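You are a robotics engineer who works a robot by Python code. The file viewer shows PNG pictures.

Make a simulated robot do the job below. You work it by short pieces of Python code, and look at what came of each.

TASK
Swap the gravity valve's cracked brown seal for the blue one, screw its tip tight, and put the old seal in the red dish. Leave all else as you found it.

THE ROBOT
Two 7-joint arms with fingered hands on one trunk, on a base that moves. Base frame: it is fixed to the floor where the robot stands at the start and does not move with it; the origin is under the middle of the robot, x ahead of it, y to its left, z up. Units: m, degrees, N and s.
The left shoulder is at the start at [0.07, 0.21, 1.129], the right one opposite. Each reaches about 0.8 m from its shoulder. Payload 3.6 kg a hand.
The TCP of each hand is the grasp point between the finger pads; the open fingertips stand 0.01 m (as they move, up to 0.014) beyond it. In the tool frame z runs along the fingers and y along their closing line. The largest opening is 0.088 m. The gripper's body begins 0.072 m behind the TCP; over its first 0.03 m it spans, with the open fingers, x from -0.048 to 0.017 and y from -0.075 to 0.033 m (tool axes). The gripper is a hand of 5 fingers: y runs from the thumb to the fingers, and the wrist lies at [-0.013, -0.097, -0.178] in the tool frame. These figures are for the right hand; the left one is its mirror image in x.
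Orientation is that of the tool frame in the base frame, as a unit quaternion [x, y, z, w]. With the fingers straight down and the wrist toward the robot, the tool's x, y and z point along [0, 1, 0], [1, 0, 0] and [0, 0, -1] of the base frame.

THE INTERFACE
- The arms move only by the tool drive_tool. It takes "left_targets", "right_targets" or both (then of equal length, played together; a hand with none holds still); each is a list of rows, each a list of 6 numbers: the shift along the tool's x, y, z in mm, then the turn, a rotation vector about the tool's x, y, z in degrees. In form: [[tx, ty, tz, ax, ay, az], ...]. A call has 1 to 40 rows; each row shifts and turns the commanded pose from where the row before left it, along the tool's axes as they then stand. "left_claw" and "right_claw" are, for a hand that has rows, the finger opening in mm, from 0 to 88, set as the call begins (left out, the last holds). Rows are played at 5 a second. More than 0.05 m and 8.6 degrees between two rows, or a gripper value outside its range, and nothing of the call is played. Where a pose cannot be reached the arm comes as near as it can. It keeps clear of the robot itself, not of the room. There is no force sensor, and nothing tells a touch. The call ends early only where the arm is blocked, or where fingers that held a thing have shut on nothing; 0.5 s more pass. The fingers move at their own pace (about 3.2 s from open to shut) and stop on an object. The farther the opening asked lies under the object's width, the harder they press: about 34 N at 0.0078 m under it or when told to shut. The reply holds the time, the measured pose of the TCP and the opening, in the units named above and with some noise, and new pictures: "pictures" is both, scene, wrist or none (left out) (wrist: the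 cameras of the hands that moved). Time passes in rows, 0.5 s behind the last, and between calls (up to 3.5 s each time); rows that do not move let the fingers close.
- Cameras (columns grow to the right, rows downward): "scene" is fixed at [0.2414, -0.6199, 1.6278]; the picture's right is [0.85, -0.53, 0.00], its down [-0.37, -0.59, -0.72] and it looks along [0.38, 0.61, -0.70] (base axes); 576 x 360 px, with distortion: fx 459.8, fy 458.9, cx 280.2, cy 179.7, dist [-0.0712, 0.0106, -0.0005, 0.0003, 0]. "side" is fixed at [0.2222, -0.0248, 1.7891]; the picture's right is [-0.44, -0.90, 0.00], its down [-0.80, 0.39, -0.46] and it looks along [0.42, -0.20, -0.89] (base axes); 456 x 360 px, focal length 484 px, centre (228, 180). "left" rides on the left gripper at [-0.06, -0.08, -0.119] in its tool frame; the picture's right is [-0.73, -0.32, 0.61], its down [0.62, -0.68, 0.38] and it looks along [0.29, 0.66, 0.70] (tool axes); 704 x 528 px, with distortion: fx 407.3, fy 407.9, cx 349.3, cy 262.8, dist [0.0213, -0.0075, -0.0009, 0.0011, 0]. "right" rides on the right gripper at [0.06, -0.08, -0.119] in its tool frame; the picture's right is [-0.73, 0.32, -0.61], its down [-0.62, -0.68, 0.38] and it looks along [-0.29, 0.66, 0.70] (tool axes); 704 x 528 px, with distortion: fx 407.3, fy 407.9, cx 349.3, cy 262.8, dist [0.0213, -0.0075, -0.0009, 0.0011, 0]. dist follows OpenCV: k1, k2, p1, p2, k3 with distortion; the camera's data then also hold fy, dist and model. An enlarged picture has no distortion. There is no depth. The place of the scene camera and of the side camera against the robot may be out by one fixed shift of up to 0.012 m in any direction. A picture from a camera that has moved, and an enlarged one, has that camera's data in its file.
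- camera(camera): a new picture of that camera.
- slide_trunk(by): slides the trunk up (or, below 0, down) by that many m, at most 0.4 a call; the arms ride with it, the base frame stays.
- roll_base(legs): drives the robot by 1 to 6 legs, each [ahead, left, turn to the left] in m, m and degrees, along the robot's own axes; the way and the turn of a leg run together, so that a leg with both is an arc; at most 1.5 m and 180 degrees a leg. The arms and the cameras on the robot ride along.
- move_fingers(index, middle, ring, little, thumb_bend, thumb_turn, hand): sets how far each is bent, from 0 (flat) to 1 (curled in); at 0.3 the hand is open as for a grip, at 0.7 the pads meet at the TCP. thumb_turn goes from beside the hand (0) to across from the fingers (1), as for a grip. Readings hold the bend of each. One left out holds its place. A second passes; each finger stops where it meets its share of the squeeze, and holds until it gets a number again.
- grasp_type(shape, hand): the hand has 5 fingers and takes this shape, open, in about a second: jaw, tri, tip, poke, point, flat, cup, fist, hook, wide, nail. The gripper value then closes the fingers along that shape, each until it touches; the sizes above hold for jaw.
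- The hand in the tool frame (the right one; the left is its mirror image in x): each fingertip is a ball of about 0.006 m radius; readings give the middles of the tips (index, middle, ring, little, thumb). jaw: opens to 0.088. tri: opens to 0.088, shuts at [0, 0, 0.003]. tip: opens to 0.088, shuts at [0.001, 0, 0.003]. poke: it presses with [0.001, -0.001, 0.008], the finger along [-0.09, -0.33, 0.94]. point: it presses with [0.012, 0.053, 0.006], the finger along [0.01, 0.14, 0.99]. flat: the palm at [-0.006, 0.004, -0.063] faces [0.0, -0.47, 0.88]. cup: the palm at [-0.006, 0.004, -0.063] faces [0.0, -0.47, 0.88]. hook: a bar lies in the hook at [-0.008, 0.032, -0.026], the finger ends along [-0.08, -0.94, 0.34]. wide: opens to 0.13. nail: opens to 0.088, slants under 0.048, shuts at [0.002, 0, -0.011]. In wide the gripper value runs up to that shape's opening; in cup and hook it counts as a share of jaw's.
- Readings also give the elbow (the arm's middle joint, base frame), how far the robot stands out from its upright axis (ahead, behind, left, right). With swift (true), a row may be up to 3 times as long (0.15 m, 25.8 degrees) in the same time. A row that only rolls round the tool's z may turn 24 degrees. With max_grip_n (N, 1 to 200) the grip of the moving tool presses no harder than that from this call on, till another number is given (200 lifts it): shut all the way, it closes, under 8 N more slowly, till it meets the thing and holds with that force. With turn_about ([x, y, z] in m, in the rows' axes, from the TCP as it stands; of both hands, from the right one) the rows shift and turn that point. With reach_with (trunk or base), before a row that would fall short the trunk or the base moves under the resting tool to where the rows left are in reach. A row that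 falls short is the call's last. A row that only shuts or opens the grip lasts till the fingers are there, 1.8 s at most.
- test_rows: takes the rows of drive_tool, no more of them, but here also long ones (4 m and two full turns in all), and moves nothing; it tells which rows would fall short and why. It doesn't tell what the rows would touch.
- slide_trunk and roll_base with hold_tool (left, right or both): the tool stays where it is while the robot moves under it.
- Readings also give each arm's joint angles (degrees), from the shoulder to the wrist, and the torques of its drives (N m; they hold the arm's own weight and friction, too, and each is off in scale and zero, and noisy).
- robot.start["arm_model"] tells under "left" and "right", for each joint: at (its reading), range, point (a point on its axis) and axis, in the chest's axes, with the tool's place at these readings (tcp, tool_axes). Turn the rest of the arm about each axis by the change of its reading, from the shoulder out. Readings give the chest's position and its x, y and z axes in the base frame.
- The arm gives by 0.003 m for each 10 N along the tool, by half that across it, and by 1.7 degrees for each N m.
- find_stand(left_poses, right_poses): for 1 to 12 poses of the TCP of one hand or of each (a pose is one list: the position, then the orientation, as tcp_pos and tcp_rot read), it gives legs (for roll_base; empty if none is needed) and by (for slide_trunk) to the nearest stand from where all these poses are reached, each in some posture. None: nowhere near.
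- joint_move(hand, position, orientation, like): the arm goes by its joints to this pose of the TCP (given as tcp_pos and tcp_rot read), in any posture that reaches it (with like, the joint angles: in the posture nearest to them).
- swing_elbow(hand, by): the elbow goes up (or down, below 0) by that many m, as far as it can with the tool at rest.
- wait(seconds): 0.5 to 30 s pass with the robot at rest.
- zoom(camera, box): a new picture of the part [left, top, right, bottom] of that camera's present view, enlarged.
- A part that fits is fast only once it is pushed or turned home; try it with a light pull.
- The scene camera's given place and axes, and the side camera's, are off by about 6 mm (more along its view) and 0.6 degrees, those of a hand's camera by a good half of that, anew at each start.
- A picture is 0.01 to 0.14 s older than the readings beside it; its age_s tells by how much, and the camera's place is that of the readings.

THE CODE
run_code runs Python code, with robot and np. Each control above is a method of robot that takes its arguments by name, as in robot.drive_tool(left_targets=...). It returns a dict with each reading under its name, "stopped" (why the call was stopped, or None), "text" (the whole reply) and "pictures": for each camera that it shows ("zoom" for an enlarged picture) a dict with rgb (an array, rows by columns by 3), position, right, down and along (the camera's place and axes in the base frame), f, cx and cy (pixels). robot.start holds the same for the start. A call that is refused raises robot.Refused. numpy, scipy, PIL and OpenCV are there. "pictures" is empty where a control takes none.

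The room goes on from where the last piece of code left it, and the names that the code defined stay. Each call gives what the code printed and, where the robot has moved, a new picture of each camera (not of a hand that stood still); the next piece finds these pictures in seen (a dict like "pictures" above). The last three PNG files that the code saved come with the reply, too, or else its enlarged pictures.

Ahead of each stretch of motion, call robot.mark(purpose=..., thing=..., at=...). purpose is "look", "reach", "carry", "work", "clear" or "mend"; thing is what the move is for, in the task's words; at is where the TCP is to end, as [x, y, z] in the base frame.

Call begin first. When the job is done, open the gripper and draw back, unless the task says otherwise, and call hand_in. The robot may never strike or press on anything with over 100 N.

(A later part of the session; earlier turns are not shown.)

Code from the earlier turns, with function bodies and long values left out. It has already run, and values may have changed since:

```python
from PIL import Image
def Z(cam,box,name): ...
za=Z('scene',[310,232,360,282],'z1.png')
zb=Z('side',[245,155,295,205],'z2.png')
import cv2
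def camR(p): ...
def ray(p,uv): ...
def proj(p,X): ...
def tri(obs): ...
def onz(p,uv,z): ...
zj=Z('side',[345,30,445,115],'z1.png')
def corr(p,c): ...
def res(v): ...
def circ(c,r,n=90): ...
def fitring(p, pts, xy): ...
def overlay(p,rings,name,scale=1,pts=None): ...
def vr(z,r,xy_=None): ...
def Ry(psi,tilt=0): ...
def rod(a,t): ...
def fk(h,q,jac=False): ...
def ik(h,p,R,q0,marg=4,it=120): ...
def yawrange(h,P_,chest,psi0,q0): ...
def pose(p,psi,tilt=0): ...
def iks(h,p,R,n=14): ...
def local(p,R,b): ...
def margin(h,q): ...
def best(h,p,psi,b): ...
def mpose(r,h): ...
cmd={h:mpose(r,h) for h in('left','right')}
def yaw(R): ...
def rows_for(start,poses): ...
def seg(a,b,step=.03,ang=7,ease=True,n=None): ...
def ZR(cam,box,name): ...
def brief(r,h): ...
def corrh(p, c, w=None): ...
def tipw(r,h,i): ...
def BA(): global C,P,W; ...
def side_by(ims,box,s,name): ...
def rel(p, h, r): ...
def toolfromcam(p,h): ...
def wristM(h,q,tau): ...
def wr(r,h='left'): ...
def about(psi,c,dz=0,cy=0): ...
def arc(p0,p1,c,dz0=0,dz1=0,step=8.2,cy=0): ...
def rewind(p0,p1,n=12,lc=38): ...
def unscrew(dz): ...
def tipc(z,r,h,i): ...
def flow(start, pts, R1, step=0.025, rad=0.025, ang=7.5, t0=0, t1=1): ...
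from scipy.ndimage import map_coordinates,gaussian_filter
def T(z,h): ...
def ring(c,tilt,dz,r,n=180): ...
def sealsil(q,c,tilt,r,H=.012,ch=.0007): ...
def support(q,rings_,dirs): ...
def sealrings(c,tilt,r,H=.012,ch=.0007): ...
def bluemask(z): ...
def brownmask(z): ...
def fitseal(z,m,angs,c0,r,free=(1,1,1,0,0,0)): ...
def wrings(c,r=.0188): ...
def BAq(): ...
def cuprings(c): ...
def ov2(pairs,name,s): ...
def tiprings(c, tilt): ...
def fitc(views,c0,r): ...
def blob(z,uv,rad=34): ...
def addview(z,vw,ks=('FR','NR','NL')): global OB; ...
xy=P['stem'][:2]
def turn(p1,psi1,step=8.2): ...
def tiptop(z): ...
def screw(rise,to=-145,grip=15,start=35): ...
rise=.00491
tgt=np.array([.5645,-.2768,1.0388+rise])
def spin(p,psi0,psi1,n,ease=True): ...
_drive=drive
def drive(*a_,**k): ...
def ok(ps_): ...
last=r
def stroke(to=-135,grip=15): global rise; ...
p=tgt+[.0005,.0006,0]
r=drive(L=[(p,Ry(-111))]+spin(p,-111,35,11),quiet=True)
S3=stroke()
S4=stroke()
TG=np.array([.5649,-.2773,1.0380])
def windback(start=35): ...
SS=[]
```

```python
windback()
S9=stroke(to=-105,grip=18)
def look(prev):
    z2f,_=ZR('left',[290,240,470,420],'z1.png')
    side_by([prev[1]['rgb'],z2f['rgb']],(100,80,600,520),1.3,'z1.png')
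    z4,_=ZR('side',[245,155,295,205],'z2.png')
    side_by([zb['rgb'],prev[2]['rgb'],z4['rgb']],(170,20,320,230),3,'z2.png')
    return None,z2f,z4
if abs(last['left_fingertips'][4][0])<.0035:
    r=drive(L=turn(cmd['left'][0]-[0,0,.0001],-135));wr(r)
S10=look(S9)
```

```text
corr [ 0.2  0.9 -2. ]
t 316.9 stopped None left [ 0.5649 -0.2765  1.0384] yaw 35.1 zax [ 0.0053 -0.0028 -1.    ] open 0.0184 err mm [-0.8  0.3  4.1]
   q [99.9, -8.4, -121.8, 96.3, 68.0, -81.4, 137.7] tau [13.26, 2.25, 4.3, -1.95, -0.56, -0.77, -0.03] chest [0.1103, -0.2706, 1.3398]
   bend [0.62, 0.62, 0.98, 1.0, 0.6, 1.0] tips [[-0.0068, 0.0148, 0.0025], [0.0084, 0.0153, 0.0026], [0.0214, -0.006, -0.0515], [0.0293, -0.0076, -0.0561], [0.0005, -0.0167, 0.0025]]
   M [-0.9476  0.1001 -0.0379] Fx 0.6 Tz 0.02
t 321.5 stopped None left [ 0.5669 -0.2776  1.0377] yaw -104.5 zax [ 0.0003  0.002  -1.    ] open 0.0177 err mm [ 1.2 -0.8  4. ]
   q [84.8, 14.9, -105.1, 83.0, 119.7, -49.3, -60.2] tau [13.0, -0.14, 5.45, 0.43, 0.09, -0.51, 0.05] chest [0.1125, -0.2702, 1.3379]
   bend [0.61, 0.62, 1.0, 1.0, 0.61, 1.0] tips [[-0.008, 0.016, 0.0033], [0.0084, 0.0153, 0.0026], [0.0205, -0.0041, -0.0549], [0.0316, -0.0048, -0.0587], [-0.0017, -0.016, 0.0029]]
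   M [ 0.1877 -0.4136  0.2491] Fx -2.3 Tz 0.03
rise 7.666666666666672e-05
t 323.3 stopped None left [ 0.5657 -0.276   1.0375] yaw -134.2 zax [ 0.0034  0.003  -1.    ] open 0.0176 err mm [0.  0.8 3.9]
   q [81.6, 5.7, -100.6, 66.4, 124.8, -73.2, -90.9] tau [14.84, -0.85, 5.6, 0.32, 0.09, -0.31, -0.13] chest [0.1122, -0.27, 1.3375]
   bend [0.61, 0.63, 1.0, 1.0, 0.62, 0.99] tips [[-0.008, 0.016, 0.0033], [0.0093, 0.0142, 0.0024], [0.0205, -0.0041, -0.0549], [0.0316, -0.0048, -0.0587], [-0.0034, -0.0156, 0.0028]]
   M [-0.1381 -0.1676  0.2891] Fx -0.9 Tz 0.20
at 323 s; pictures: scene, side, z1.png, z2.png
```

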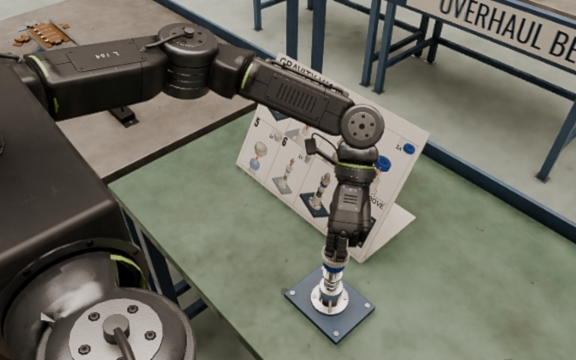

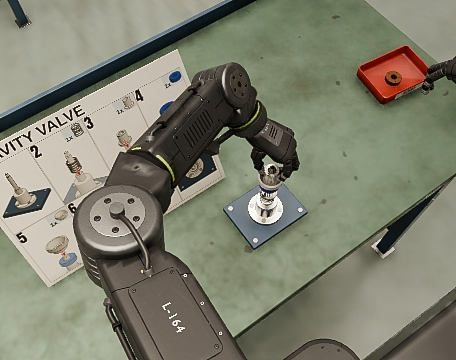

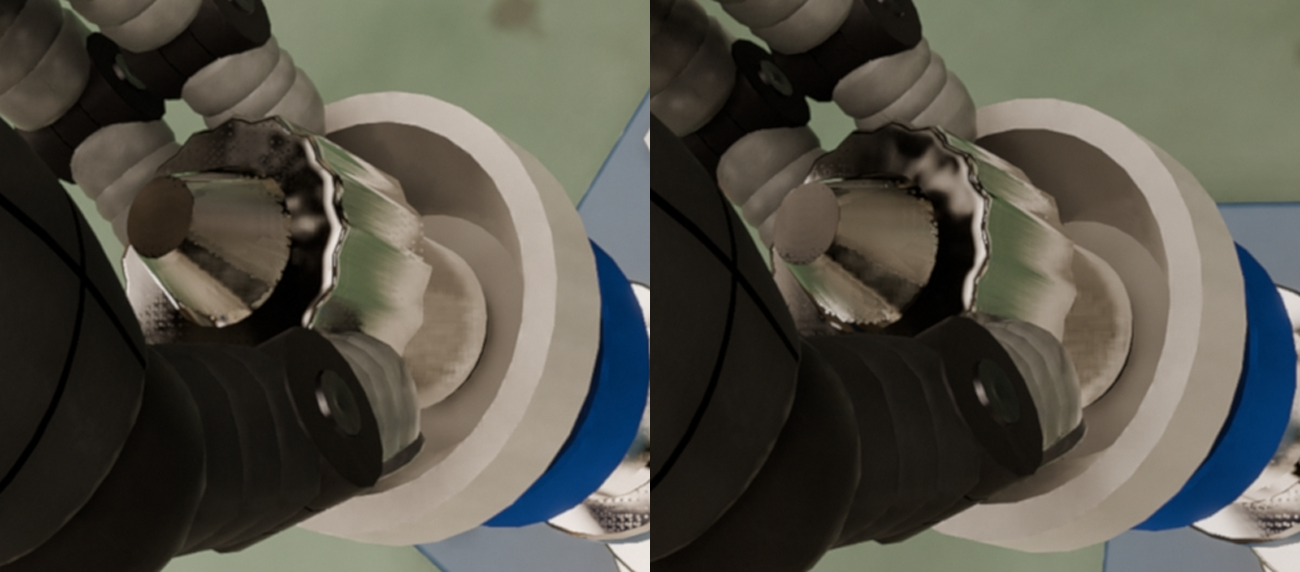

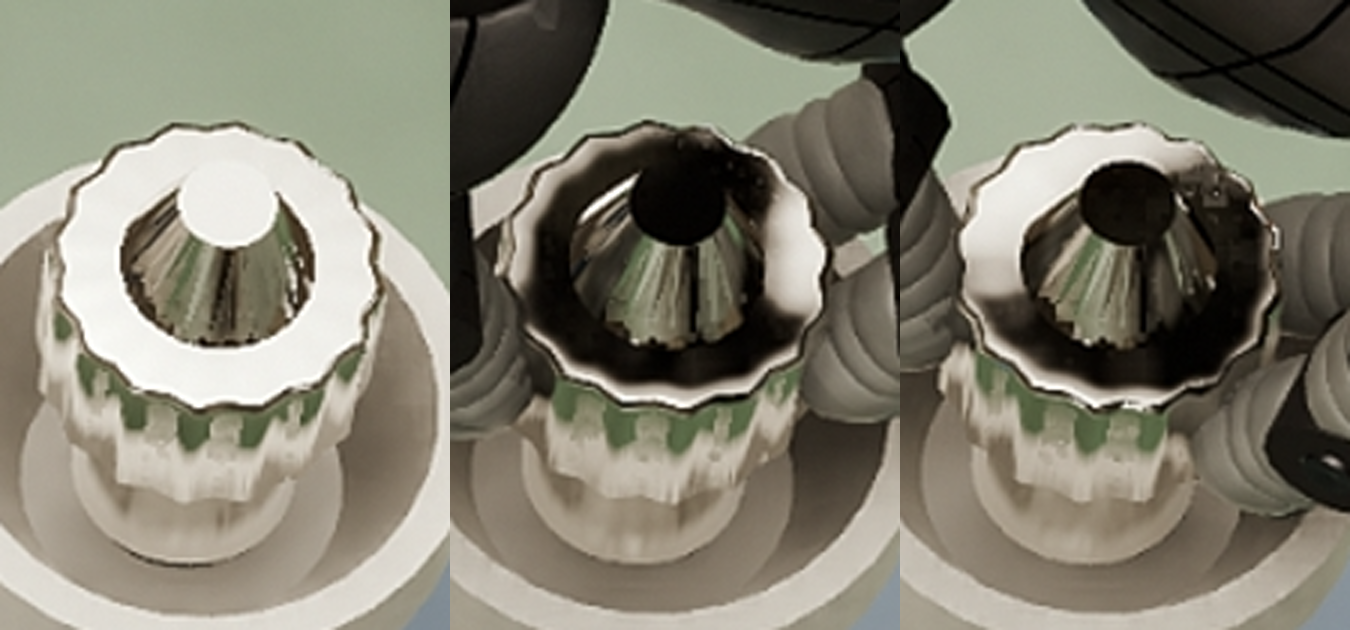

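```python
rise=0
windback(start=-95)
axc=cmd['left'][0].copy()
def ab(psi,c=-.002): return (axc-Ry(psi)@np.array([c,0,0]),Ry(psi))
r=drive(L=[ab(-95)],quiet=True)
r=drive(L=[cmd['left']],lc=0,max_grip_n=34);wr(r)
S11=look(S10)
r=drive(L=[ab(a_) for a_ in(-99,-105,-111,-116,-119)]);wr(r)
S12=look(S11)
```

```text
corr [ 0.1 -1.6 -0.1]
t 328.9 stopped None left [ 0.5691 -0.2778  1.0363] yaw -94.7 zax [ 0.0019 -0.0021 -1.    ] open 0.0133 err mm [1.4 0.2 2.8]
   q [86.8, 16.2, -108.1, 87.0, 116.1, -41.3, -48.1] tau [13.06, -0.51, 6.61, -0.04, 0.16, 0.48, -0.02] chest [0.1132, -0.2691, 1.3381]
   bend [0.61, 0.67, 0.99, 0.99, 0.6, 1.0] tips [[-0.0083, 0.0146, 0.004], [0.009, 0.0094, 0.0016], [0.0202, -0.0059, -0.0509], [0.0299, -0.0078, -0.0549], [0.0001, -0.0165, 0.0023]]
   M [-0.5179  0.156  -0.0925] Fx 0.9 Tz -0.01
t 330.5 stopped None left [ 0.571  -0.2798  1.0359] yaw -118.2 zax [ 0.0063 -0.0078 -1.    ] open 0.0125 err mm [ 3.5 -1.1  2.4]
   q [82.8, 10.9, -101.9, 74.9, 123.4, -60.5, -75.9] tau [11.81, -2.39, 4.93, 3.44, 1.33, -1.87, 0.23] chest [0.1148, -0.2699, 1.3369]
   bend [0.59, 0.7, 1.0, 1.0, 0.6, 0.98] tips [[-0.0055, 0.0167, 0.0035], [0.01, 0.0072, 0.0024], [0.0209, -0.0038, -0.0545], [0.0307, -0.0054, -0.0588], [-0.0051, -0.0153, 0.0022]]
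   M [-0.9005 -1.8588  1.1127] Fx -10.3 Tz 0.12
at 331 s; pictures: scene, left, side, z1.png, z2.png
```

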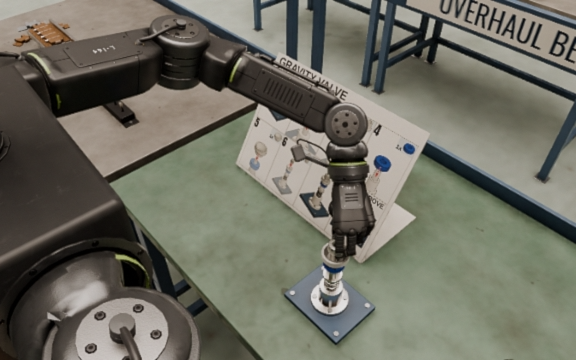

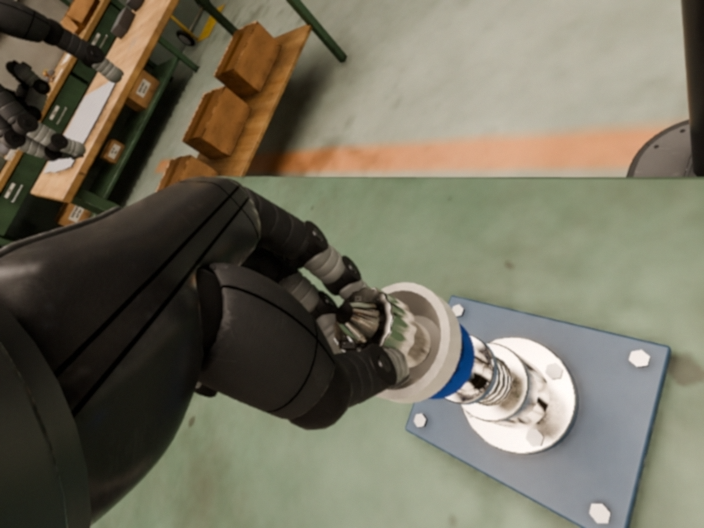

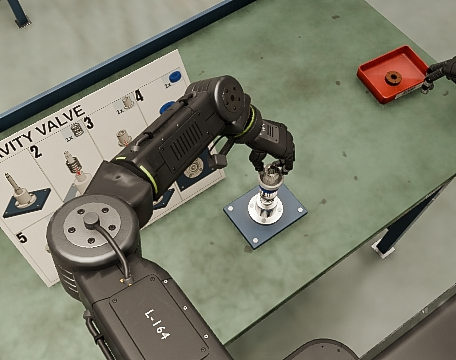

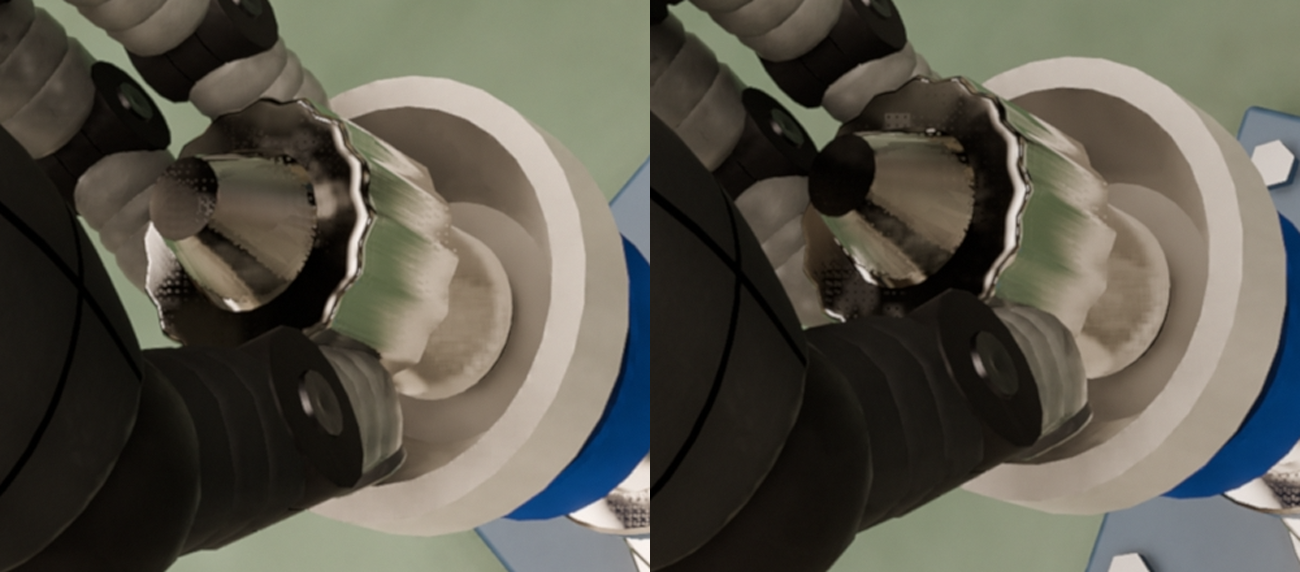

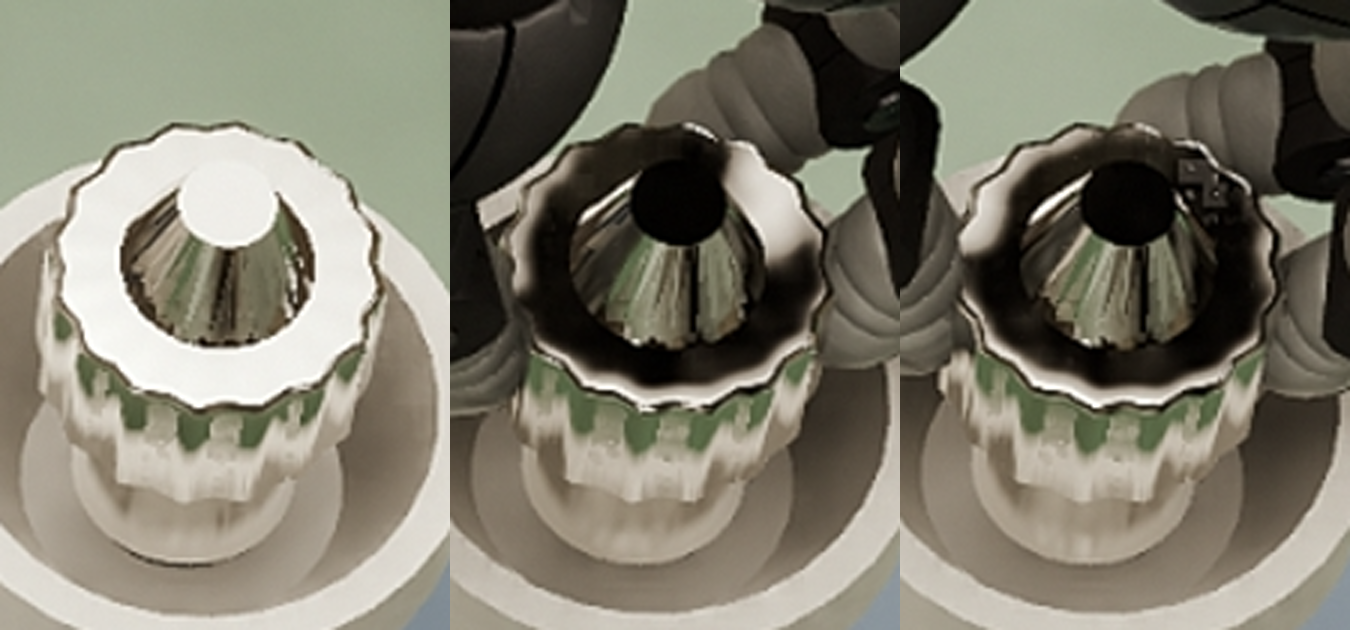

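```python
r=drive(L=[ab(a_) for a_ in(-123,-128,-132,-134)]);wr(r)
S13=look(S12)
def strip(z):
    q=corrh(z,C['side']);th=np.radians(np.arange(100,215,.25));zs=np.arange(1.047,1.025,-.0002)
    X=np.stack([np.tile(xy[0]+.0130*np.cos(th),len(zs)),np.tile(xy[1]+.0130*np.sin(th),len(zs)),np.repeat(zs,len(th))],1)
    uv=proj(q,X);return np.stack([map_coordinates(z['rgb'][...,k].astype(float),[uv[:,1],uv[:,0]],order=3).reshape(len(zs),len(th)) for k in range(3)],2).clip(0,255)
st=[strip(z) for z in(zb,S9[2],S10[2],S11[2],S12[2],S13[2])]
for s in st:
    g=(s[45:75,50:410].mean(2)).mean(0);g=(g-np.polyval(np.polyfit(np.arange(360),g,3),np.arange(360)))*np.hanning(360)
    print('phase deg %.1f'%(np.degrees(np.angle((g*np.exp(2j*np.pi*np.arange(360)/90)).sum()))/16))
Image.fromarray(cv2.resize(np.vstack(st).astype(np.uint8),None,fx=2,fy=1.3)).save('z3.png')
```

```text
t 332.2 stopped stopped in row 4 (left hand): the held thing left the tool; the commanded pose is now the measured one left [ 0.5637 -0.2872  1.0383] yaw -133.8 zax [-0.0026 -0.0119 -0.9999] open 0.0014 err mm [-3.5 -8.   4.8]
   q [80.9, 5.0, -99.3, 66.2, 124.4, -73.2, -90.1] tau [16.0, 4.81, 3.87, -2.71, -1.55, -0.65, -0.03] chest [0.1089, -0.2726, 1.3362]
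   bend [0.68, 0.72, 1.0, 1.0, 0.82, 1.0] tips [[-0.0064, 0.0065, 0.0041], [0.0097, 0.0004, 0.0006], [0.0203, -0.0029, -0.0569], [0.0305, -0.005, -0.0613], [0.0009, 0.013, -0.0069]]
time: 332.2
left_tcp_pos: [0.5637, -0.2872, 1.0383]
left_tcp_rot: [0.928, -0.373, 0.001, 0.006]
left_opening: 0.0014
left_shape: tri
left_bend: [0.68, 0.72, 1.0, 1.0, 0.82, 1.0]
left_fingertips: [[-0.0064, 0.0065, 0.0041], [0.0097, 0.0004, 0.0006], [0.0203, -0.0029, -0.0569], [0.0305, -0.005, -0.0613], [0.0009, 0.013, -0.0069]]
left_joint angles: [80.9, 5.0, -99.3, 66.2, 124.4, -73.2, -90.1]
left_joint torques: [16.0, 4.81, 3.87, -2.71, -1.55, -0.65, -0.03]
left_elbow: [0.449, -0.0048, 1.28]
right_tcp_pos: [0.5289, -0.6002, 1.1012]
right_tcp_rot: [0.609, 0.793, 0.002, -0.001]
right_opening: 0.0624
right_shape: tri
right_bend: [0.42, 0.42, 0.95, 0.96, 0.41, 0.99]
right_fingertips: [[0.0073, 0.0366, 0.0031], [-0.0084, 0.0363, 0.0034], [-0.021, -0.006, -0.0455], [-0.0295, -0.0077, -0.0518], [0.0004, -0.0385, 0.003]]
right_joint angles: [78.4, 107.2, -93.1, 133.6, 64.8, -43.5, 29.7]
right_joint torques: [1.55, 2.65, 5.31, 0.65, -0.03, 0.55, 0.01]
right_elbow: [0.1911, -0.774, 1.3481]
left joints allow a turn about the tool's z of: [20.0, -60.0]
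trunk travel left (down, up): [-0.873, 0.067]
robot x, y, heading: [0.1066, -0.2652, 8.2]
stands out: [0.593, 0.267, 0.274, 0.58]
chest position: [0.1089, -0.2726, 1.3362]
chest axes: [[0.9897, 0.1435, -0.0008], [-0.1435, 0.9896, 0.0037], [0.0013, -0.0036, 1.0]]
stopped in row 4 (left hand): the held thing left the tool; the commanded pose is now the measured one
Traceback (most recent call last):
  File "code81", line 2, in <module>
    r=drive(L=[ab(a_) for a_ in(-123,-128,-132,-134)]);wr(r)
  File "code76", line 8, in drive
    raise RuntimeError(str(bad)+str(r['stopped']))
RuntimeError: []stopped in row 4 (left hand): the held thing left the tool; the commanded pose is now the measured one
at 332 s; pictures: scene, left, side
```

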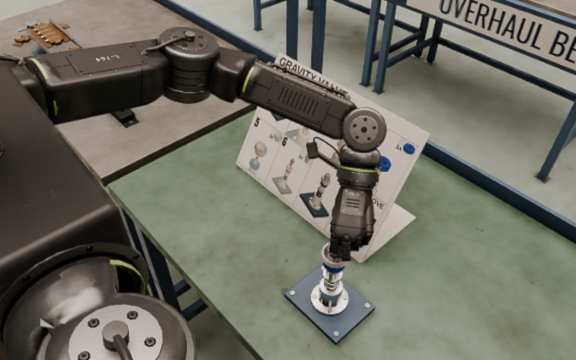

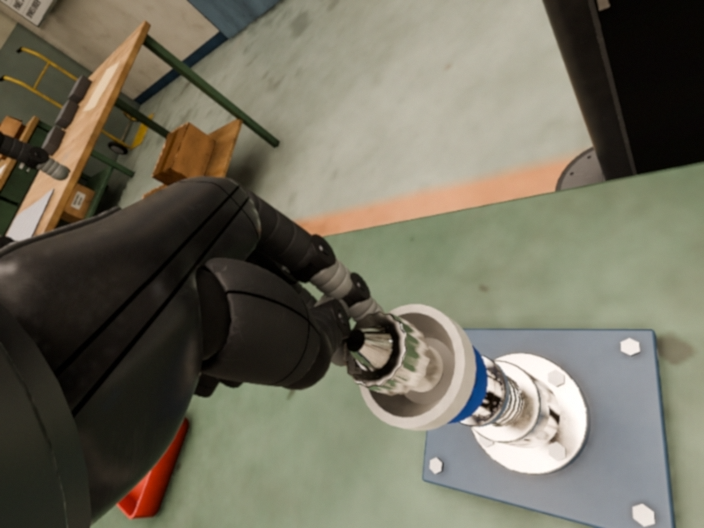

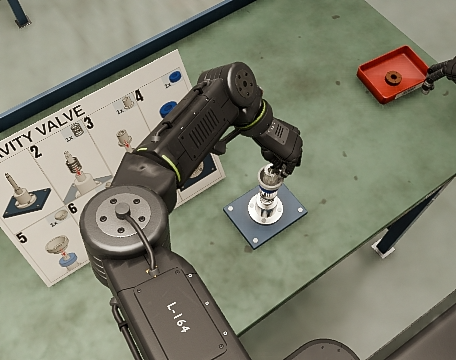

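```python
z13,_=ZR('left',[260,230,490,440],'z1.png')
z13s,_=ZR('side',[245,155,295,205],'z2.png')
def strip(z):
    q=corrh(z,C['side']);th=np.radians(np.arange(100,215,.25));zs=np.arange(1.047,1.025,-.0002)
    X=np.stack([np.tile(xy[0]+.0130*np.cos(th),len(zs)),np.tile(xy[1]+.0130*np.sin(th),len(zs)),np.repeat(zs,len(th))],1)
    uv=proj(q,X);return np.stack([map_coordinates(z['rgb'][...,k].astype(float),[uv[:,1],uv[:,0]],order=3).reshape(len(zs),len(th)) for k in range(3)],2).clip(0,255)
def phases(zs):
    st=[strip(z) for z in zs]
    for s in st:
        g=(s[45:75,50:410].mean(2)).mean(0);g=(g-np.polyval(np.polyfit(np.arange(360),g,3),np.arange(360)))*np.hanning(360)
        print('phase deg %.1f'%(np.degrees(np.angle((g*np.exp(2j*np.pi*np.arange(360)/90)).sum()))/16))
    Image.fromarray(cv2.resize(np.vstack(st).astype(np.uint8),None,fx=2,fy=1.3)).save('z3.png')
z13w,_=ZR('side',[240,135,315,210],'z2.png')
phases([zb,S9[2],S10[2],S11[2],S12[2],z13s])
```

```text
phase deg -2.7
phase deg -11.1
phase deg -4.0
phase deg -3.2
phase deg -3.1
phase deg -4.0
at 332 s; pictures: z1.png, z2.png, z3.png
```

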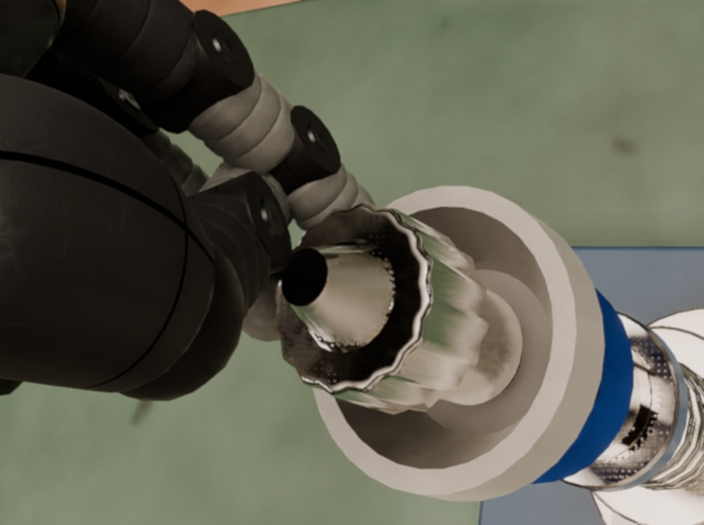

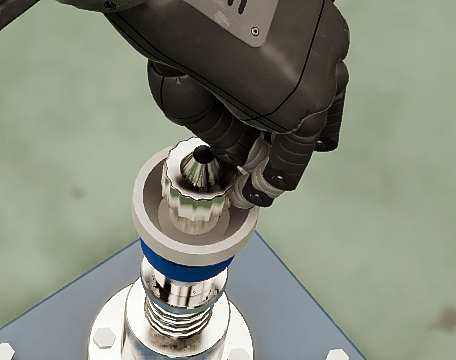

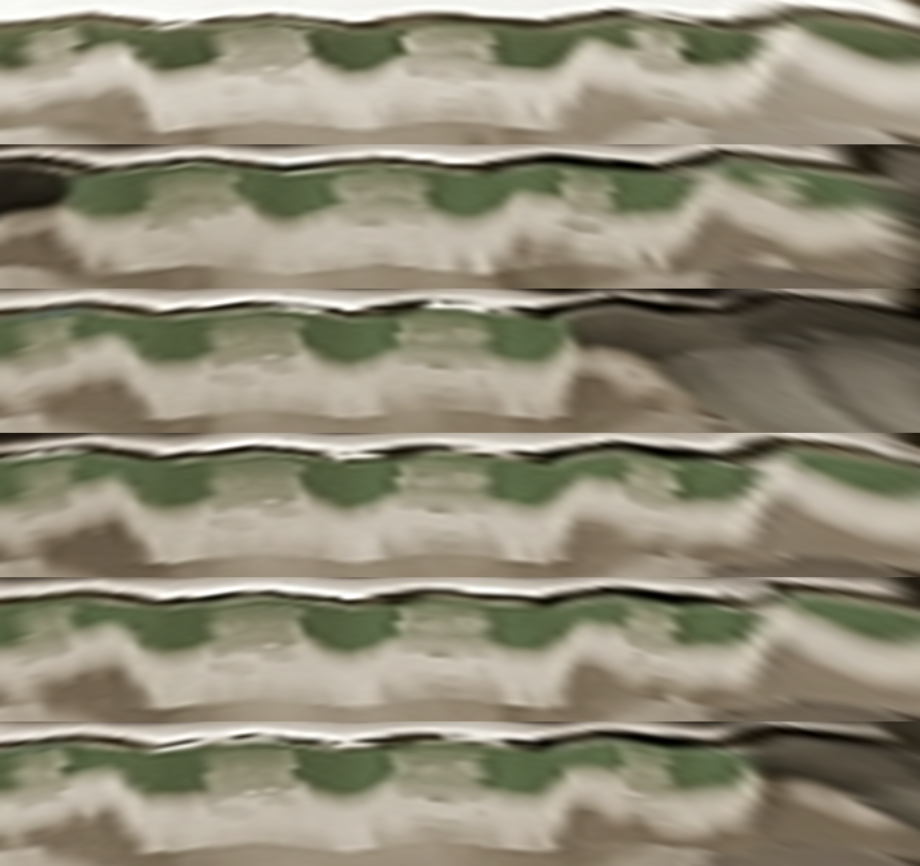

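```python
END=np.array([.49,-.03,1.15])
robot.mark(purpose='clear',thing="gravity valve's tip",at=END.tolist())
p0,R_=cmd['left']
r=_drive(L=[(p0+R_@np.array(v)/1000,R_) for v in((2.5,2.5,-1),(6,5,-7),(9,6,-20),(9,5,-36))]);wr(r)
path=flow(cmd['left'],[cmd['left'][0]+[0,.01,.04],END],Ry(-80),step=.04,rad=[.02],ang=8.3)
if ok(path): r=_drive(L=path,lc=88,max_grip_n=200)
print(r['text'])
zf1,_=ZR('scene',[310,232,360,282],'z1.png')
side_by([za['rgb'],zf1['rgb']],(170,30,410,340),2.6,'z1.png')
zf2,_=ZR('side',[245,155,295,205],'z2.png')
side_by([zb['rgb'],zf2['rgb']],(120,40,360,340),2.6,'z2.png')
zf3,_=ZR('side',[345,30,445,115],'z3.png')
side_by([zj['rgb'],zf3['rgb']],(40,40,420,340),1.6,'z3.png')
```

```text
t 333.7 stopped None left [ 0.5662 -0.293   1.0755] yaw -133.9 zax [-0.0004 -0.0063 -1.    ] open 0.0 err mm [-0.6  3.6  1.1]
   q [83.9, 4.3, -96.8, 66.8, 124.9, -75.8, -86.9] tau [14.14, -1.11, 6.01, -0.23, 0.43, -0.08, 0.02] chest [0.1109, -0.2702, 1.337]
   bend [0.73, 0.76, 1.0, 1.0, 0.87, 1.0] tips [[-0.0056, -0.0016, 0.0008], [0.0097, -0.0091, -0.004], [0.0208, -0.0032, -0.0561], [0.0299, -0.0025, -0.0604], [-0.0013, 0.0169, -0.0091]]
   M [-0.4335 -0.0948  0.0464] Fx -0.5 Tz -0.00
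t 336.6 stopped None left [ 0.4893 -0.0283  1.1511] yaw -80.1 zax [-0.0002  0.002  -1.    ] open 0.0826 err mm [-0.7  1.7  1.1]
   q [99.1, 68.0, -102.0, 118.5, 117.4, -57.5, -46.9] tau [9.03, -1.0, 6.08, -0.27, 0.27, 0.25, 0.08] chest [0.1086, -0.268, 1.3364]
   bend [0.3, 0.3, 0.95, 0.96, 0.34, 0.97] tips [[-0.0083, 0.0487, 0.0013], [0.0075, 0.05, 0.0032], [0.0209, -0.0061, -0.0459], [0.0314, -0.0073, -0.0516], [0.0002, -0.0503, 0.0007]]
time: 336.6
left_tcp_pos: [0.4893, -0.0283, 1.1511]
left_tcp_rot: [0.996, 0.086, 0.0, -0.001]
left_opening: 0.0826
left_shape: tri
left_bend: [0.3, 0.3, 0.95, 0.96, 0.34, 0.97]
left_fingertips: [[-0.0083, 0.0487, 0.0013], [0.0075, 0.05, 0.0032], [0.0209, -0.0061, -0.0459], [0.0314, -0.0073, -0.0516], [0.0002, -0.0503, 0.0007]]
left_joint angles: [99.1, 68.0, -102.0, 118.5, 117.4, -57.5, -46.9]
left_joint torques: [9.03, -1.0, 6.08, -0.27, 0.27, 0.25, 0.08]
left_elbow: [0.2458, 0.2408, 1.3515]
right_tcp_pos: [0.5293, -0.5984, 1.1019]
right_tcp_rot: [0.61, 0.793, 0.002, -0.001]
right_opening: 0.0624
right_shape: tri
right_bend: [0.42, 0.42, 0.95, 0.96, 0.41, 0.99]
right_fingertips: [[0.0073, 0.0366, 0.0031], [-0.0084, 0.0363, 0.0034], [-0.021, -0.006, -0.0455], [-0.0295, -0.0077, -0.0518], [0.0004, -0.0385, 0.003]]
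right_joint angles: [78.3, 107.5, -93.1, 133.3, 65.5, -43.1, 28.8]
right_joint torques: [1.95, 2.18, 5.36, 0.96, -0.15, 0.48, 0.05]
right_elbow: [0.1879, -0.7745, 1.35]
left joints allow a turn about the tool's z of: [80.0, -190.0]
trunk travel left (down, up): [-0.873, 0.067]
robot x, y, heading: [0.1066, -0.2653, 8.2]
stands out: [0.474, 0.267, 0.552, 0.575]
chest position: [0.1086, -0.268, 1.3364]
chest axes: [[0.9897, 0.143, -0.0015], [-0.143, 0.9897, 0.0003], [0.0015, -0.0001, 1.0]]
at 337 s; pictures: scene, left, side, z1.png, z2.png, z3.png
```

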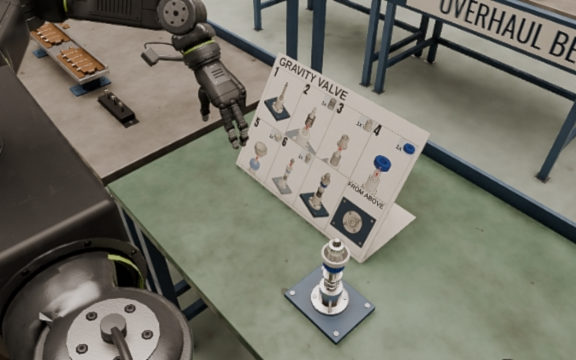

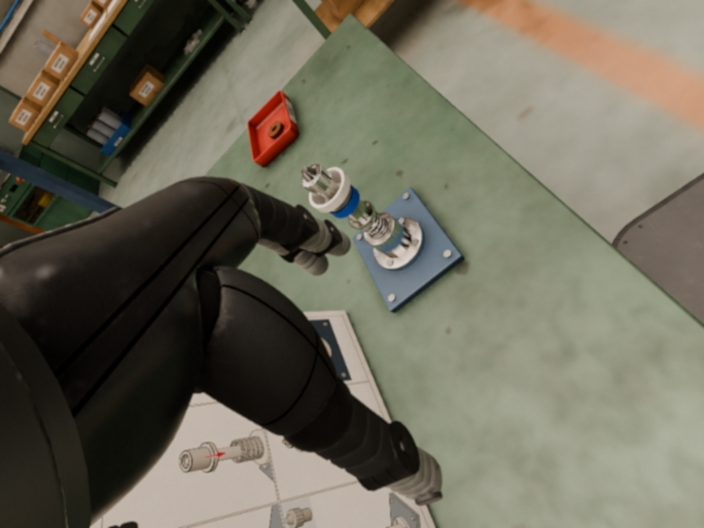

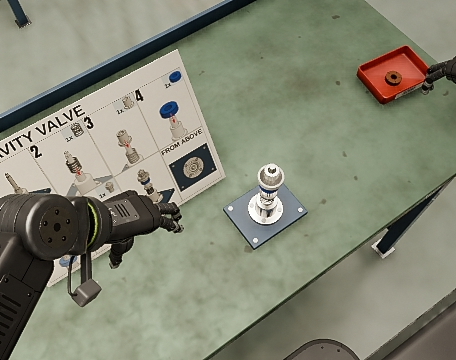

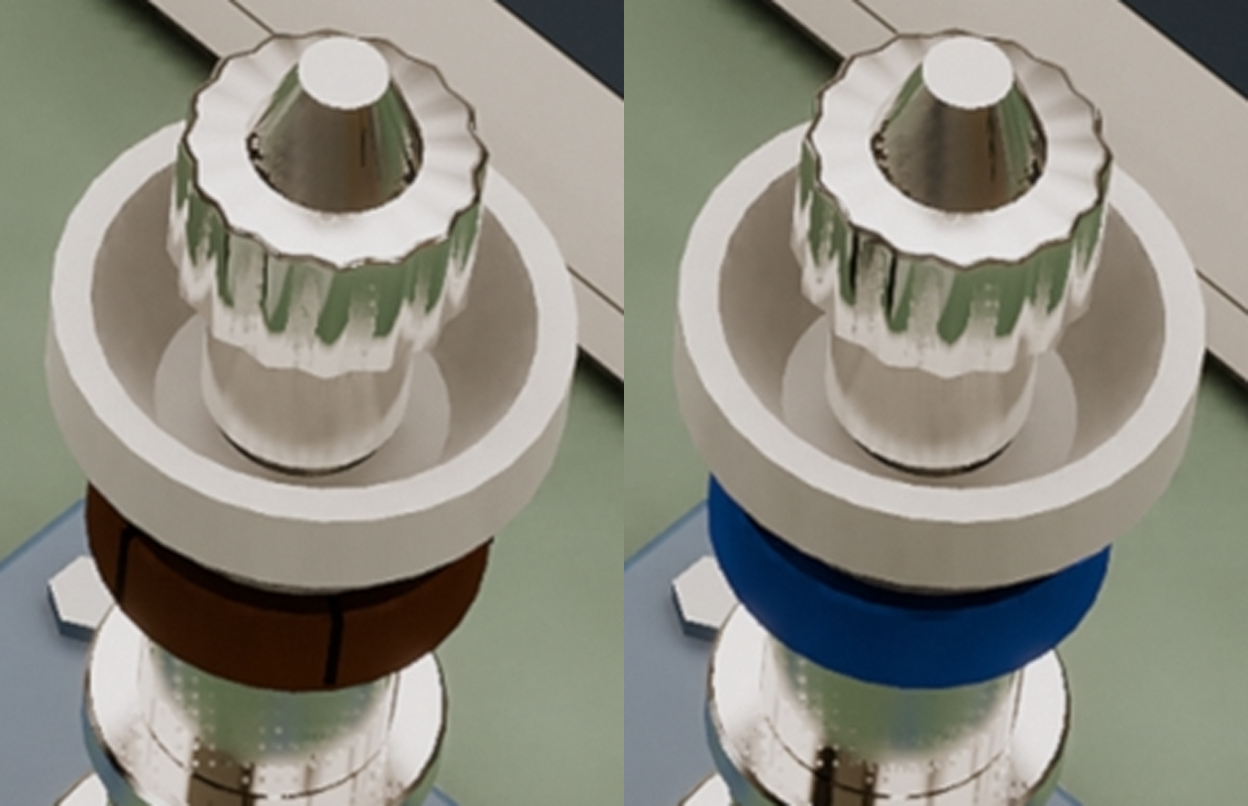

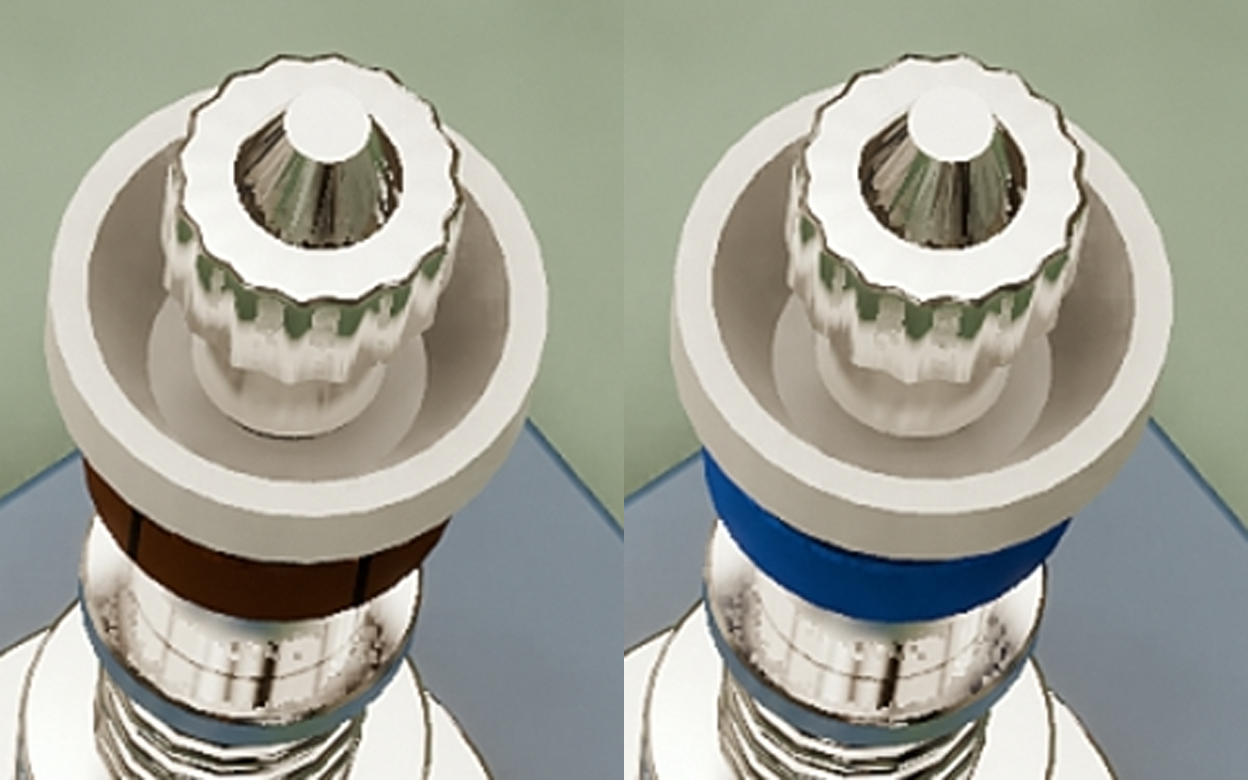

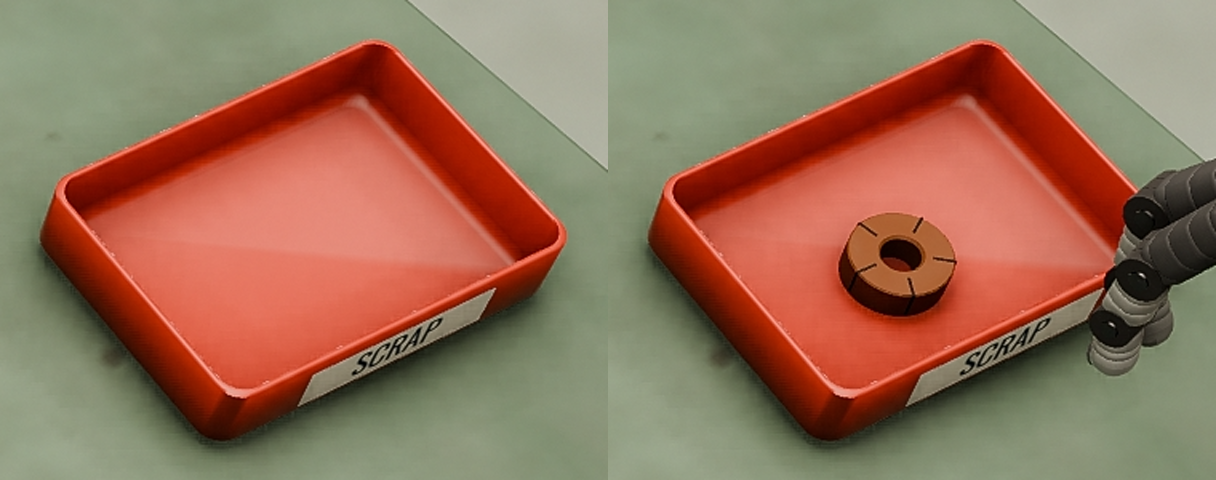

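Request:
hand_in()

```text
Handed in.
```

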